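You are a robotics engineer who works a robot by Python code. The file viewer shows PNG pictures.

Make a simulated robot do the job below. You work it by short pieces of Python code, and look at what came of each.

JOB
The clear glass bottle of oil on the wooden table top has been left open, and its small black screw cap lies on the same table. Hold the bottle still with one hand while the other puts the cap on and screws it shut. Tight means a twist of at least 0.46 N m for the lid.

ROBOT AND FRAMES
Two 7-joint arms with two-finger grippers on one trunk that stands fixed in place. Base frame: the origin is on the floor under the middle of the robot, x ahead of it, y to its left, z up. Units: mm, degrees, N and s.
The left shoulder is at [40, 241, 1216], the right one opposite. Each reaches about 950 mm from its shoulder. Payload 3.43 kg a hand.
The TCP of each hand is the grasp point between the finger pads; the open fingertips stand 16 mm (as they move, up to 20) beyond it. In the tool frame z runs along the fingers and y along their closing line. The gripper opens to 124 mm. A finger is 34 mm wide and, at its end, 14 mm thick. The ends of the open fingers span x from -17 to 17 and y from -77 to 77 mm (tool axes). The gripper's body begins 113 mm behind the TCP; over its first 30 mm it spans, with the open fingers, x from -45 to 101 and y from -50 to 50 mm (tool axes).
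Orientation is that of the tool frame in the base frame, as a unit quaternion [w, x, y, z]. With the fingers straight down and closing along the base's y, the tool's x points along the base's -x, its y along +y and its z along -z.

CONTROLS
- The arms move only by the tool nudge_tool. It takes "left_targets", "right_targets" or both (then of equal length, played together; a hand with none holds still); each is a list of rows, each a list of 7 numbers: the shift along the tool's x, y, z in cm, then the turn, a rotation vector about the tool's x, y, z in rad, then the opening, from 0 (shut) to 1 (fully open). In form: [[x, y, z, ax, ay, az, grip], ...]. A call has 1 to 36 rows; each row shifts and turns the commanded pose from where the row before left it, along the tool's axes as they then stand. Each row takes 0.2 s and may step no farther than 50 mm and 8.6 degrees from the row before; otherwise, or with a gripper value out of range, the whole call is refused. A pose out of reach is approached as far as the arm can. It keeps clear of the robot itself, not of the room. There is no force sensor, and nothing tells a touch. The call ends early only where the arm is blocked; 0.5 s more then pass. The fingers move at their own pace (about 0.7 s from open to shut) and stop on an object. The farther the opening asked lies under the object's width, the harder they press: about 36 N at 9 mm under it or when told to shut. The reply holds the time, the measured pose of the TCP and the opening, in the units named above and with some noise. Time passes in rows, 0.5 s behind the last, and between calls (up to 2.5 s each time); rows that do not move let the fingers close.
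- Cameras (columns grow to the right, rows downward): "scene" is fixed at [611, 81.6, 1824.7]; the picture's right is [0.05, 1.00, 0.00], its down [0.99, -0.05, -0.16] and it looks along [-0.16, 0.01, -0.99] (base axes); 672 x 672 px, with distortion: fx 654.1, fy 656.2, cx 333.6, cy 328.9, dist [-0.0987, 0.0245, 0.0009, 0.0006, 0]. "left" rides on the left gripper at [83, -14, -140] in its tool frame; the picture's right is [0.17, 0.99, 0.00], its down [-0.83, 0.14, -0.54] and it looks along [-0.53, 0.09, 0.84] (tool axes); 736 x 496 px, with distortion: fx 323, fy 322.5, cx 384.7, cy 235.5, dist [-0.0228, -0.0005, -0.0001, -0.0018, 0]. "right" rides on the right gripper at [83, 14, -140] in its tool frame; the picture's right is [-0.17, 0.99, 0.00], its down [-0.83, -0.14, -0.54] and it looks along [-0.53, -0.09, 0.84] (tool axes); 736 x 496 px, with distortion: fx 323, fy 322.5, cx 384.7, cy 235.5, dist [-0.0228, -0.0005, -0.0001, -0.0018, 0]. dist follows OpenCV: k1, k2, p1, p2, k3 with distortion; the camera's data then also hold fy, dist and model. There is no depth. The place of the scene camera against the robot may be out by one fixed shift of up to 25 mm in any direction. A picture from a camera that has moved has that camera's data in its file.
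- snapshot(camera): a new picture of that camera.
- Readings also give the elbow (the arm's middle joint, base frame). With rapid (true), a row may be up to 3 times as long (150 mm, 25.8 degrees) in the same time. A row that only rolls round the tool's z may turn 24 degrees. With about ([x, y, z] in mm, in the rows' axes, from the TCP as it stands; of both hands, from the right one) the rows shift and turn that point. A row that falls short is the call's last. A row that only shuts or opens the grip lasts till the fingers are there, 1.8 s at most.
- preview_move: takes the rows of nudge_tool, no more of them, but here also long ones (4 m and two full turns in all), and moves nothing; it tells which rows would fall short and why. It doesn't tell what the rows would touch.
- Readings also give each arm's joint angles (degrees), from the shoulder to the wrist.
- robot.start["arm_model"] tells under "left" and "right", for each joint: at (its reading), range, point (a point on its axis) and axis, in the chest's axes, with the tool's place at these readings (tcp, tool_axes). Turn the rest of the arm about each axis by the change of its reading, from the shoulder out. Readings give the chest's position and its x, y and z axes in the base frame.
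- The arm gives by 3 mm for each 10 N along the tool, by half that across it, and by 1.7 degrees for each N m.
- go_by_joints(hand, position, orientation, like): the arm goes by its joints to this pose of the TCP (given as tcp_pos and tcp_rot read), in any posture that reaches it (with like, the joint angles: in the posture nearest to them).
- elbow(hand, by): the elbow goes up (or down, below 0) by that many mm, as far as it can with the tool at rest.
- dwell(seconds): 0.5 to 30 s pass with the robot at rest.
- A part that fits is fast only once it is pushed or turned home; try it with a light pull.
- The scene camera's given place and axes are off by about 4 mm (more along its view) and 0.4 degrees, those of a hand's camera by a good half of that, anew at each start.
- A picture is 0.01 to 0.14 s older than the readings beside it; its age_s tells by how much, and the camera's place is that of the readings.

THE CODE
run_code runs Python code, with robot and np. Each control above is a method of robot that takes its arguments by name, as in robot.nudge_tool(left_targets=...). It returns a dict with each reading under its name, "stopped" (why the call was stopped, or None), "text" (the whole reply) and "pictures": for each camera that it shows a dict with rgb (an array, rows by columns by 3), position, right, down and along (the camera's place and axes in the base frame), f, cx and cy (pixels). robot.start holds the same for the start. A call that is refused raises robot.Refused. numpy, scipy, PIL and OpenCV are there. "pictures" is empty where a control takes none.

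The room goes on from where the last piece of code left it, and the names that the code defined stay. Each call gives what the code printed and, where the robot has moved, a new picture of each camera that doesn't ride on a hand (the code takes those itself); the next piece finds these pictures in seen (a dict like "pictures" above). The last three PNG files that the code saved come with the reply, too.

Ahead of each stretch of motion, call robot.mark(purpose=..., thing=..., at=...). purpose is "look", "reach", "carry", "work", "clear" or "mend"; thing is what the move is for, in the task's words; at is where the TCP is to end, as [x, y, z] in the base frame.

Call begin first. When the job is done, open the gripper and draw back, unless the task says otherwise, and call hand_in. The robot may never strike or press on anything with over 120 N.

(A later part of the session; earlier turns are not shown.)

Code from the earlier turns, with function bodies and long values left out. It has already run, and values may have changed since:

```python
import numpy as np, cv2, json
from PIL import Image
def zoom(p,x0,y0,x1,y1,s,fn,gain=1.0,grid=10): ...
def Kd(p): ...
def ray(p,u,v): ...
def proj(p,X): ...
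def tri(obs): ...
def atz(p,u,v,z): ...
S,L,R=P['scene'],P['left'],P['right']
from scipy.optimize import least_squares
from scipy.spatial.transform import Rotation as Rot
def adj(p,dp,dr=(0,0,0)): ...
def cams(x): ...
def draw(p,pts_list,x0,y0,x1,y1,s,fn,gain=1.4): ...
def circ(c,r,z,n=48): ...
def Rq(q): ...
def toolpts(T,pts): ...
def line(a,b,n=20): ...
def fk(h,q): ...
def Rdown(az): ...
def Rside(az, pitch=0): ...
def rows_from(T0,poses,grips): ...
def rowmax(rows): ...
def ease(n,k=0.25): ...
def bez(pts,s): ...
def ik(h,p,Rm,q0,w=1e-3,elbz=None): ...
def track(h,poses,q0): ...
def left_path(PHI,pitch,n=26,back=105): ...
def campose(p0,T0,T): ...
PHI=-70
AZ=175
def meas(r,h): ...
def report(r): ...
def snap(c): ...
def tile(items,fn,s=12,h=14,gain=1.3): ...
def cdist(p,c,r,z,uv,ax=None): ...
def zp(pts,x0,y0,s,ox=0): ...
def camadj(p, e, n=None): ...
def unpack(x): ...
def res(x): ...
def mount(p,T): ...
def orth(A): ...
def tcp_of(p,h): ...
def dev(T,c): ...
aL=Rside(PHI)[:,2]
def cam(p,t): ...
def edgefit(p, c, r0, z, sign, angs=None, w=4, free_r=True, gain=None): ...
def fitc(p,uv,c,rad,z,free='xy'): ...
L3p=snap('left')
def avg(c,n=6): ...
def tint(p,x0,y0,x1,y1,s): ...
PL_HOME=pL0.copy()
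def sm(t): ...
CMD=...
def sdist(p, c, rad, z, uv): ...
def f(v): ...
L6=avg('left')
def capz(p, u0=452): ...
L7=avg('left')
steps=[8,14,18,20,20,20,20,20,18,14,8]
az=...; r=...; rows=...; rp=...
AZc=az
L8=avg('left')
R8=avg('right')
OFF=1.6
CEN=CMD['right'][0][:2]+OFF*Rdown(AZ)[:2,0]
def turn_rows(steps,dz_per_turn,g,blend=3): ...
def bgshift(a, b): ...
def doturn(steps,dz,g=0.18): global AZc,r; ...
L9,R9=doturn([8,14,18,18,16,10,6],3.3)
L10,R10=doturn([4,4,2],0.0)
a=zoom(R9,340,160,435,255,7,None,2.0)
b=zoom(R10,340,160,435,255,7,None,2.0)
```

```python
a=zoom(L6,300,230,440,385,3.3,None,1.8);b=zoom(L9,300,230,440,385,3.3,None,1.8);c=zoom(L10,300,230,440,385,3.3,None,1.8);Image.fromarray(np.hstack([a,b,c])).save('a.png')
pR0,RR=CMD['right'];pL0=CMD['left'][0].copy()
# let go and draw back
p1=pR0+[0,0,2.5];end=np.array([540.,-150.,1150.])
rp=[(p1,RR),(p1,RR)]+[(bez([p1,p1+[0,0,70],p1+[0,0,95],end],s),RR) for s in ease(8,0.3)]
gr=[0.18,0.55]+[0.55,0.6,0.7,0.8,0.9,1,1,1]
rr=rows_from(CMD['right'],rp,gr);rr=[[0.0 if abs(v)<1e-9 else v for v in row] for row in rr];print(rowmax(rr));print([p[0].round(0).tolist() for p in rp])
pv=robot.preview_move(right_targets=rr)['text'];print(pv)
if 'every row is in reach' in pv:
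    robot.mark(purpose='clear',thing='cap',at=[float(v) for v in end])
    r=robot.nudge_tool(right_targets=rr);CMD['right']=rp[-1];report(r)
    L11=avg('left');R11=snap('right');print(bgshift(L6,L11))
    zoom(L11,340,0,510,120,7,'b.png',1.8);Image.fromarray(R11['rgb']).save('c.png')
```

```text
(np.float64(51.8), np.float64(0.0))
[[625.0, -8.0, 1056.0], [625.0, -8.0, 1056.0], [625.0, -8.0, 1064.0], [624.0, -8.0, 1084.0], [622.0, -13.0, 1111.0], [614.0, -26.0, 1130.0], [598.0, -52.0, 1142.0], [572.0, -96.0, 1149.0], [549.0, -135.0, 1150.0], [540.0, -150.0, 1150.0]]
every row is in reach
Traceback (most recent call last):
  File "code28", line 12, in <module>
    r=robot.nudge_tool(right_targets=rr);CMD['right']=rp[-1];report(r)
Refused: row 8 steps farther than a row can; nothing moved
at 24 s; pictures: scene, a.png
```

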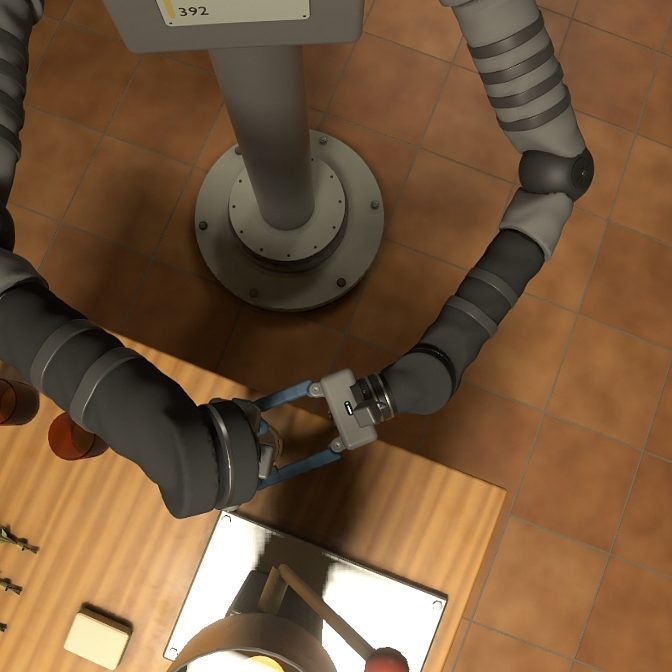

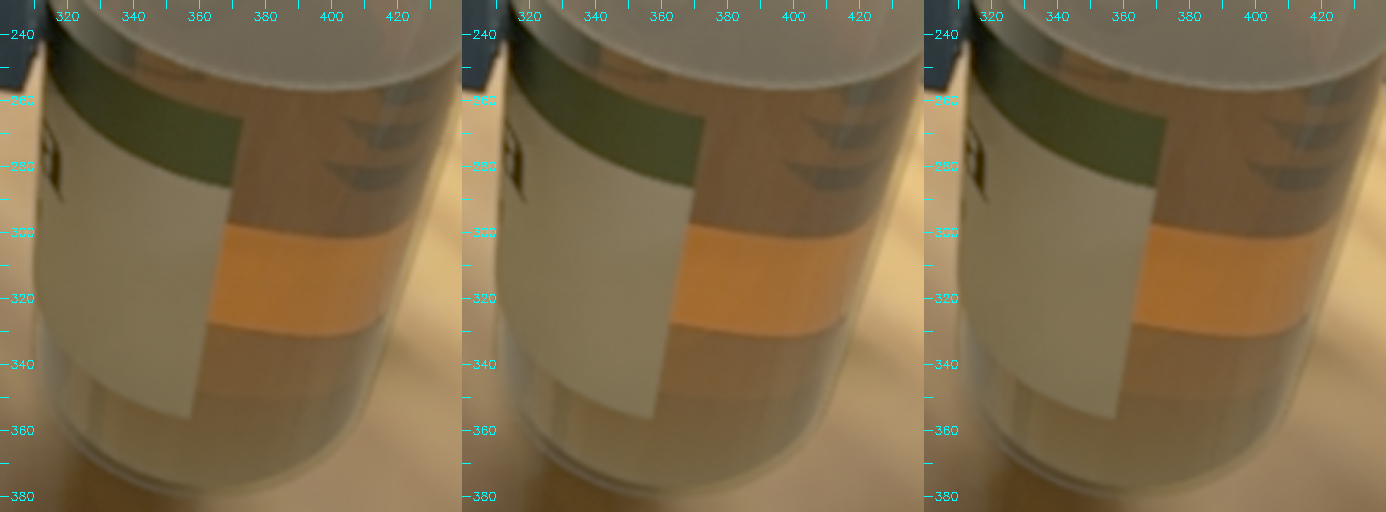

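```python
end=np.array([555.,-130.,1145.])
rp=[(p1,RR),(p1,RR)]+[(bez([p1,p1+[0,0,70],p1+[-10,-20,90],end],s),RR) for s in ease(9,0.3)]
gr=[0.18,0.55]+[0.55,0.6,0.7,0.8,0.9,1,1,1,1]
rr=rows_from(CMD['right'],rp,gr);rr=[[0.0 if abs(v)<1e-9 else v for v in row] for row in rr];print(rowmax(rr));print([p[0].round(0).tolist() for p in rp])
pv=robot.preview_move(right_targets=rr)['text'];print(pv)
if 'every row is in reach' in pv and rowmax(rr)[0]<49:
    robot.mark(purpose='clear',thing='cap',at=[float(v) for v in end])
    r=robot.nudge_tool(right_targets=rr);CMD['right']=rp[-1];report(r)
    L11=avg('left');R11=snap('right');print(bgshift(L6,L11))
    zoom(L11,340,0,510,120,7,'b.png',1.8);Image.fromarray(R11['rgb']).save('c.png')
```

```text
(np.float64(37.2), np.float64(0.0))
[[625.0, -8.0, 1056.0], [625.0, -8.0, 1056.0], [625.0, -8.0, 1062.0], [624.0, -9.0, 1079.0], [622.0, -13.0, 1102.0], [616.0, -23.0, 1120.0], [607.0, -40.0, 1133.0], [592.0, -65.0, 1141.0], [574.0, -97.0, 1145.0], [560.0, -121.0, 1145.0], [555.0, -130.0, 1145.0]]
every row is in reach
t 27.0 stopped None
left [623.9 -10.7 964.7] dpos [-0.2  0.7  0.7] drot(base,deg) [ 0.11 -0.27  0.8 ] open 62.5 [42.1, 32.7, -56.2, 85.4, -46.0, 32.9, -99.9] [268.6, 415.8, 990.7]
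right [ 553.1 -131.9 1146.1] dpos [-1.9 -1.9  1.1] drot(base,deg) [ 0.05 -0.25  0.14] open 123.9 [101.0, 28.5, -78.0, 86.2, -133.1, 137.1, 113.1] [366.5, -389.4, 1285.6]
[-0.01  0.12  0.82]
at 27 s; pictures: scene, b.png, c.png
```

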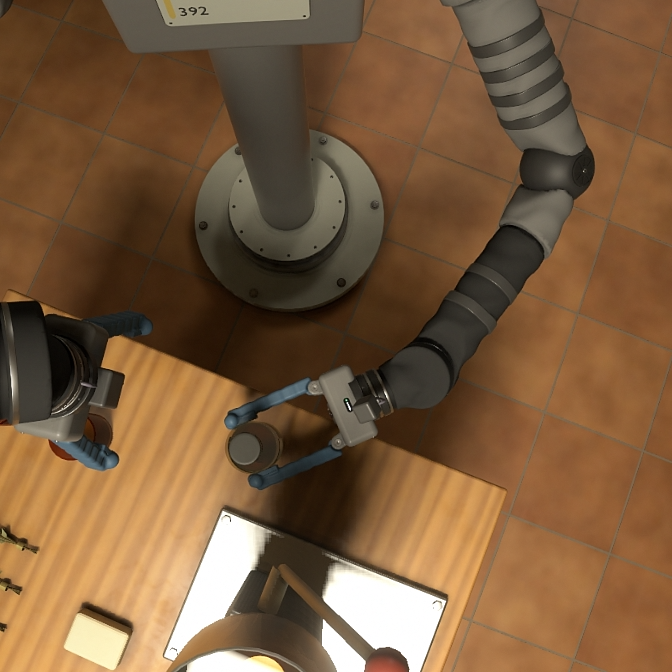

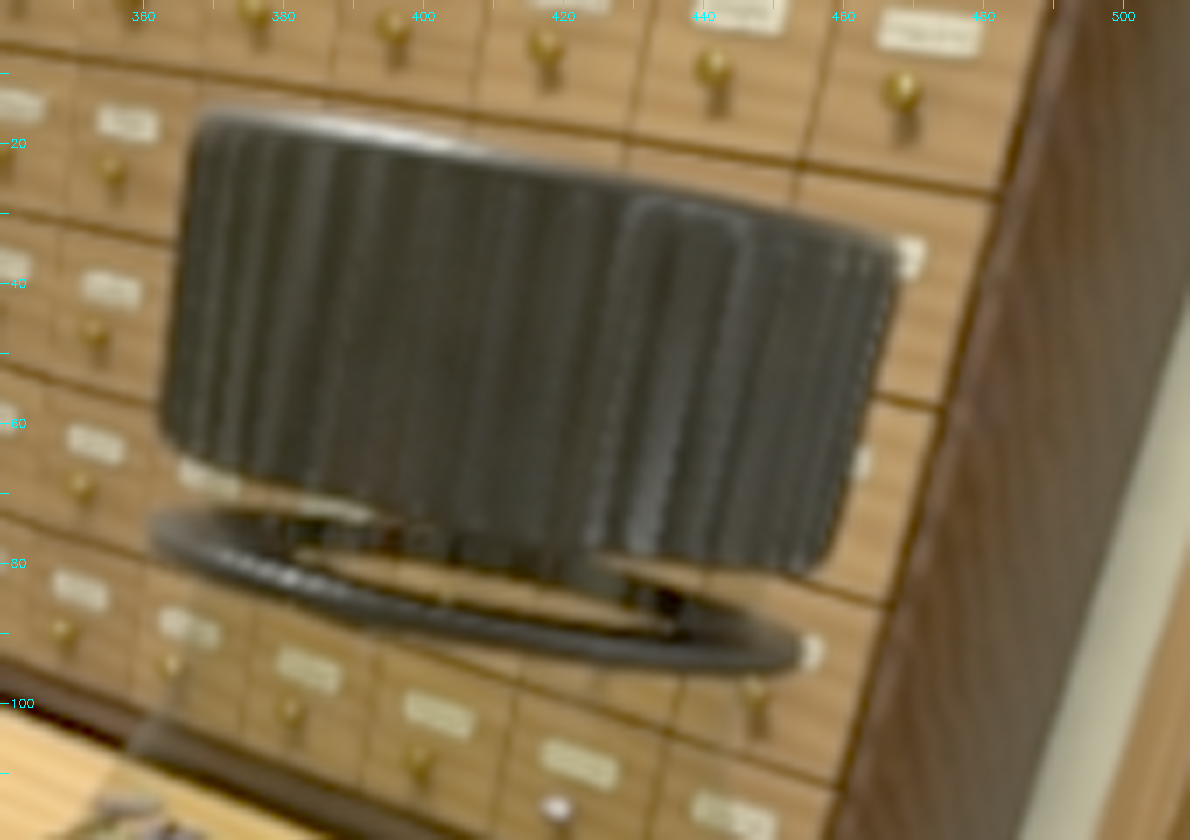

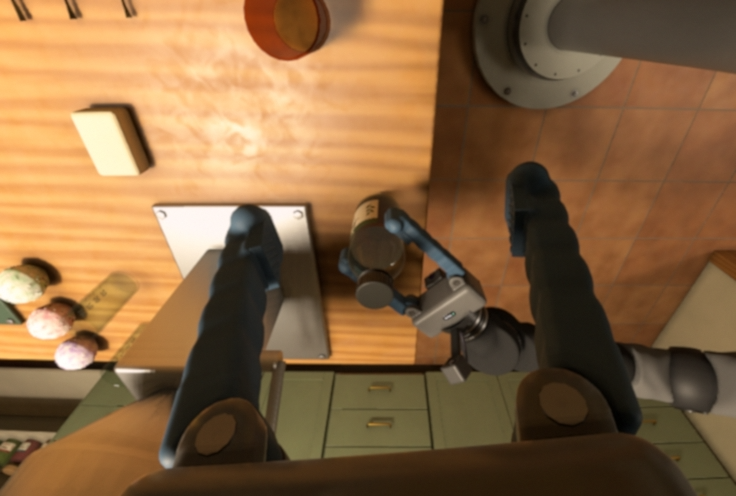

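```python
pL0=CMD['left'][0].copy();tgt=PL_HOME+[0,0,-0.7];N=13;lp=[]
for i in range(1,N+1):
    s=sm((i-1.5)/9.5);z=pL0[2]+11*sm(i/3)+(tgt[2]-pL0[2]-11)*sm((i-9)/4)
    lp.append((np.r_[pL0[:2]+(tgt[:2]-pL0[:2])*s,z],Rside(PHI)))
lr=rows_from(CMD['left'],lp,[0.40]*N);print(rowmax(lr),[p[0].round(0).tolist() for p in lp])
pv=robot.preview_move(left_targets=lr)['text'];print(pv)
if 'every row is in reach' in pv:
    robot.mark(purpose='carry',thing='bottle of oil, back to its place',at=[float(v) for v in tgt])
    r=robot.nudge_tool(left_targets=lr);CMD['left']=lp[-1];report(r)
    L12=snap('left');print(dev(tcp_of(L12,'left'),CMD['left']),bgshift(L3p,L12))
    Image.fromarray(np.vstack([L3p['rgb'],L12['rgb']])).save('a.png')
```

```text
(np.float64(22.3), np.float64(0.0)) [[624.0, -11.0, 967.0], [625.0, -11.0, 972.0], [631.0, -5.0, 975.0], [641.0, 6.0, 975.0], [655.0, 20.0, 975.0], [670.0, 35.0, 975.0], [686.0, 51.0, 975.0], [701.0, 66.0, 975.0], [713.0, 78.0, 975.0], [721.0, 87.0, 973.0], [724.0, 90.0, 970.0], [724.0, 90.0, 966.0], [724.0, 90.0, 964.0]]
every row is in reach
t 29.8 stopped None
left [726.8  89.3 966. ] dpos [ 2.6 -0.5  1.7] drot(base,deg) [-0.05 -0.07  0.1 ] open 62.5 [52.8, 27.3, -53.2, 51.8, -47.4, 63.2, -116.4] [318.7, 389.5, 1026.0]
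right [ 553.4 -131.7 1146. ] dpos [-1.6 -1.7  1. ] drot(base,deg) [-0.02 -0.16  0.14] open 123.9 [101.0, 28.4, -78.2, 86.0, -133.1, 137.1, 113.0] [366.5, -389.4, 1285.6]
(array([ 2.2,  0. , -0.3]), array([ 0.01, -0.03,  0.15])) [-0.13  0.22 -0.  ]
at 30 s; pictures: scene, a.png
```

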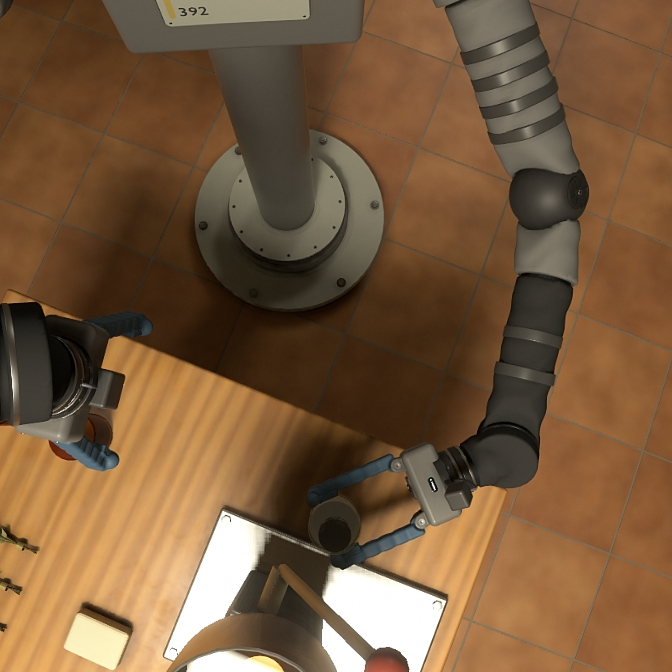

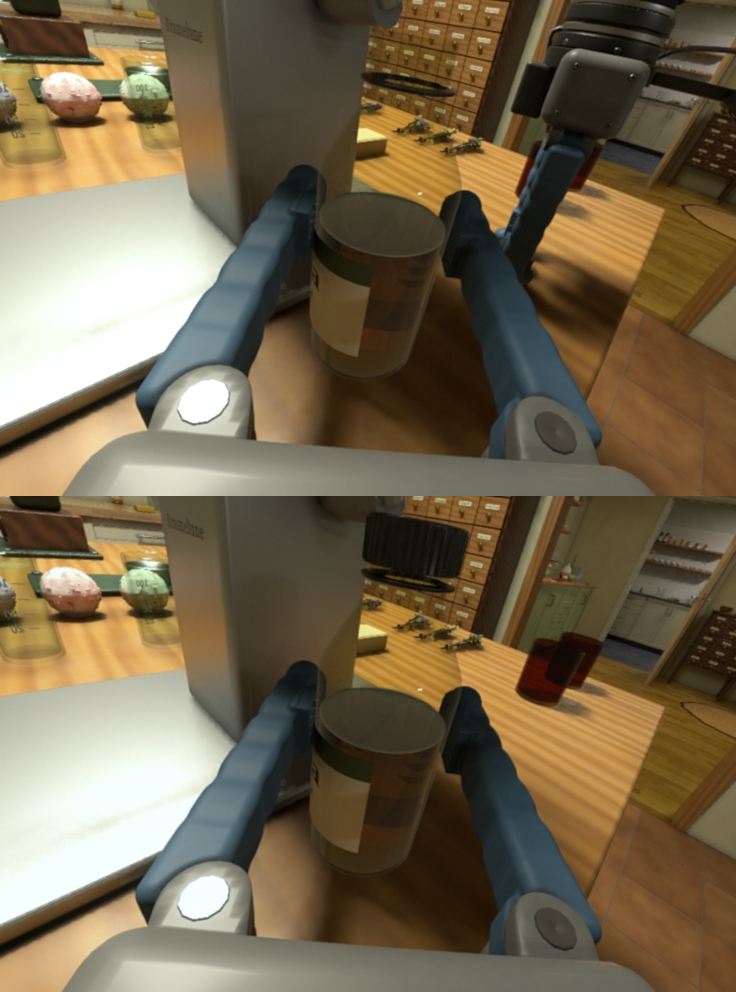

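```python
p0=CMD['left'][0].copy();end=p0-140*aL+[0,0,35]
lp=[(p0,Rside(PHI))]+[(bez([p0,p0-75*aL,end],s),Rside(PHI)) for s in ease(8,0.35)]
gl=[0.78]+[0.85,0.92]+[1]*6
lr=rows_from(CMD['left'],lp,gl);lr=[[0.0 if abs(v)<1e-9 else v for v in row] for row in lr];print(rowmax(lr))
pv=robot.preview_move(left_targets=lr)['text'];print(pv)
if 'every row is in reach' in pv:
    robot.mark(purpose='clear',thing='bottle of oil',at=[float(v) for v in end])
    r=robot.nudge_tool(left_targets=lr);CMD['left']=lp[-1];report(r)
    L13=snap('left');S13=snap('scene')
    Image.fromarray(L13['rgb']).save('a.png')
    Image.fromarray(np.hstack([zoom(S,0,340,520,672,1.4,None,1.3,0),zoom(S13,0,340,520,672,1.4,None,1.3,0)])).save('b.png')
    zoom(L13,320,60,460,300,4,'c.png',1.5)
```

```text
(np.float64(27.8), np.float64(0.0))
every row is in reach
t 32.5 stopped None
left [ 676.5  221.3 1001.8] dpos [ 0.2 -0.1  2.5] drot(base,deg) [-0.   -0.   -0.08] open 124.1 [49.7, 44.7, -51.5, 62.7, -43.9, 70.9, -116.6] [262.1, 483.5, 1051.3]
right [ 553.2 -131.7 1146. ] dpos [-1.8 -1.7  1. ] drot(base,deg) [-0.02 -0.16  0.05] open 123.9 [101.0, 28.4, -78.1, 86.0, -133.1, 137.1, 113.0] [366.5, -389.4, 1285.6]
at 33 s; pictures: scene, a.png, b.png, c.png
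```

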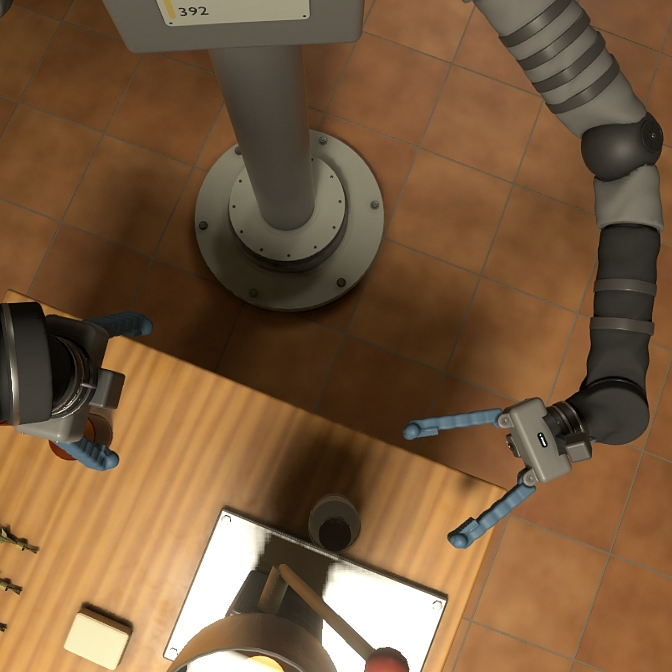

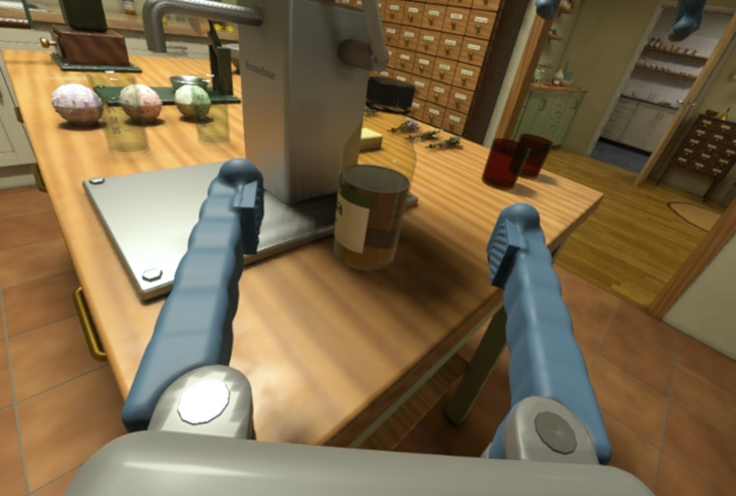

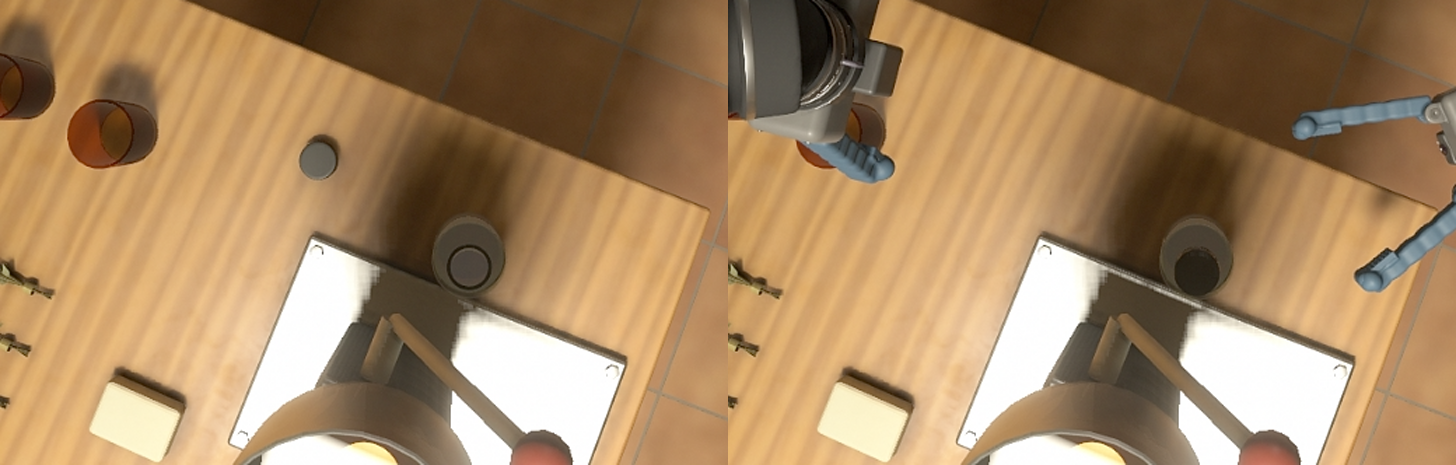

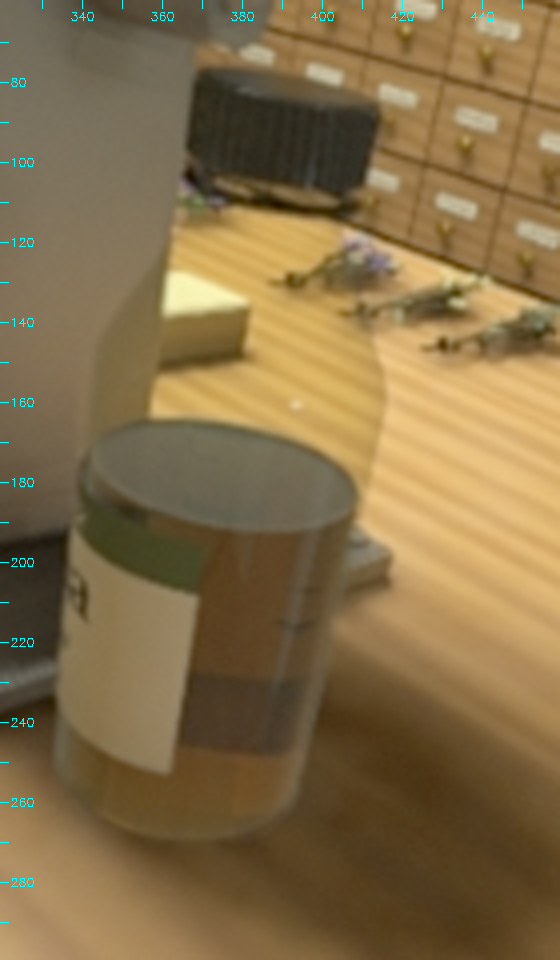

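Request:
hand_in()

```text
Handed in.
```

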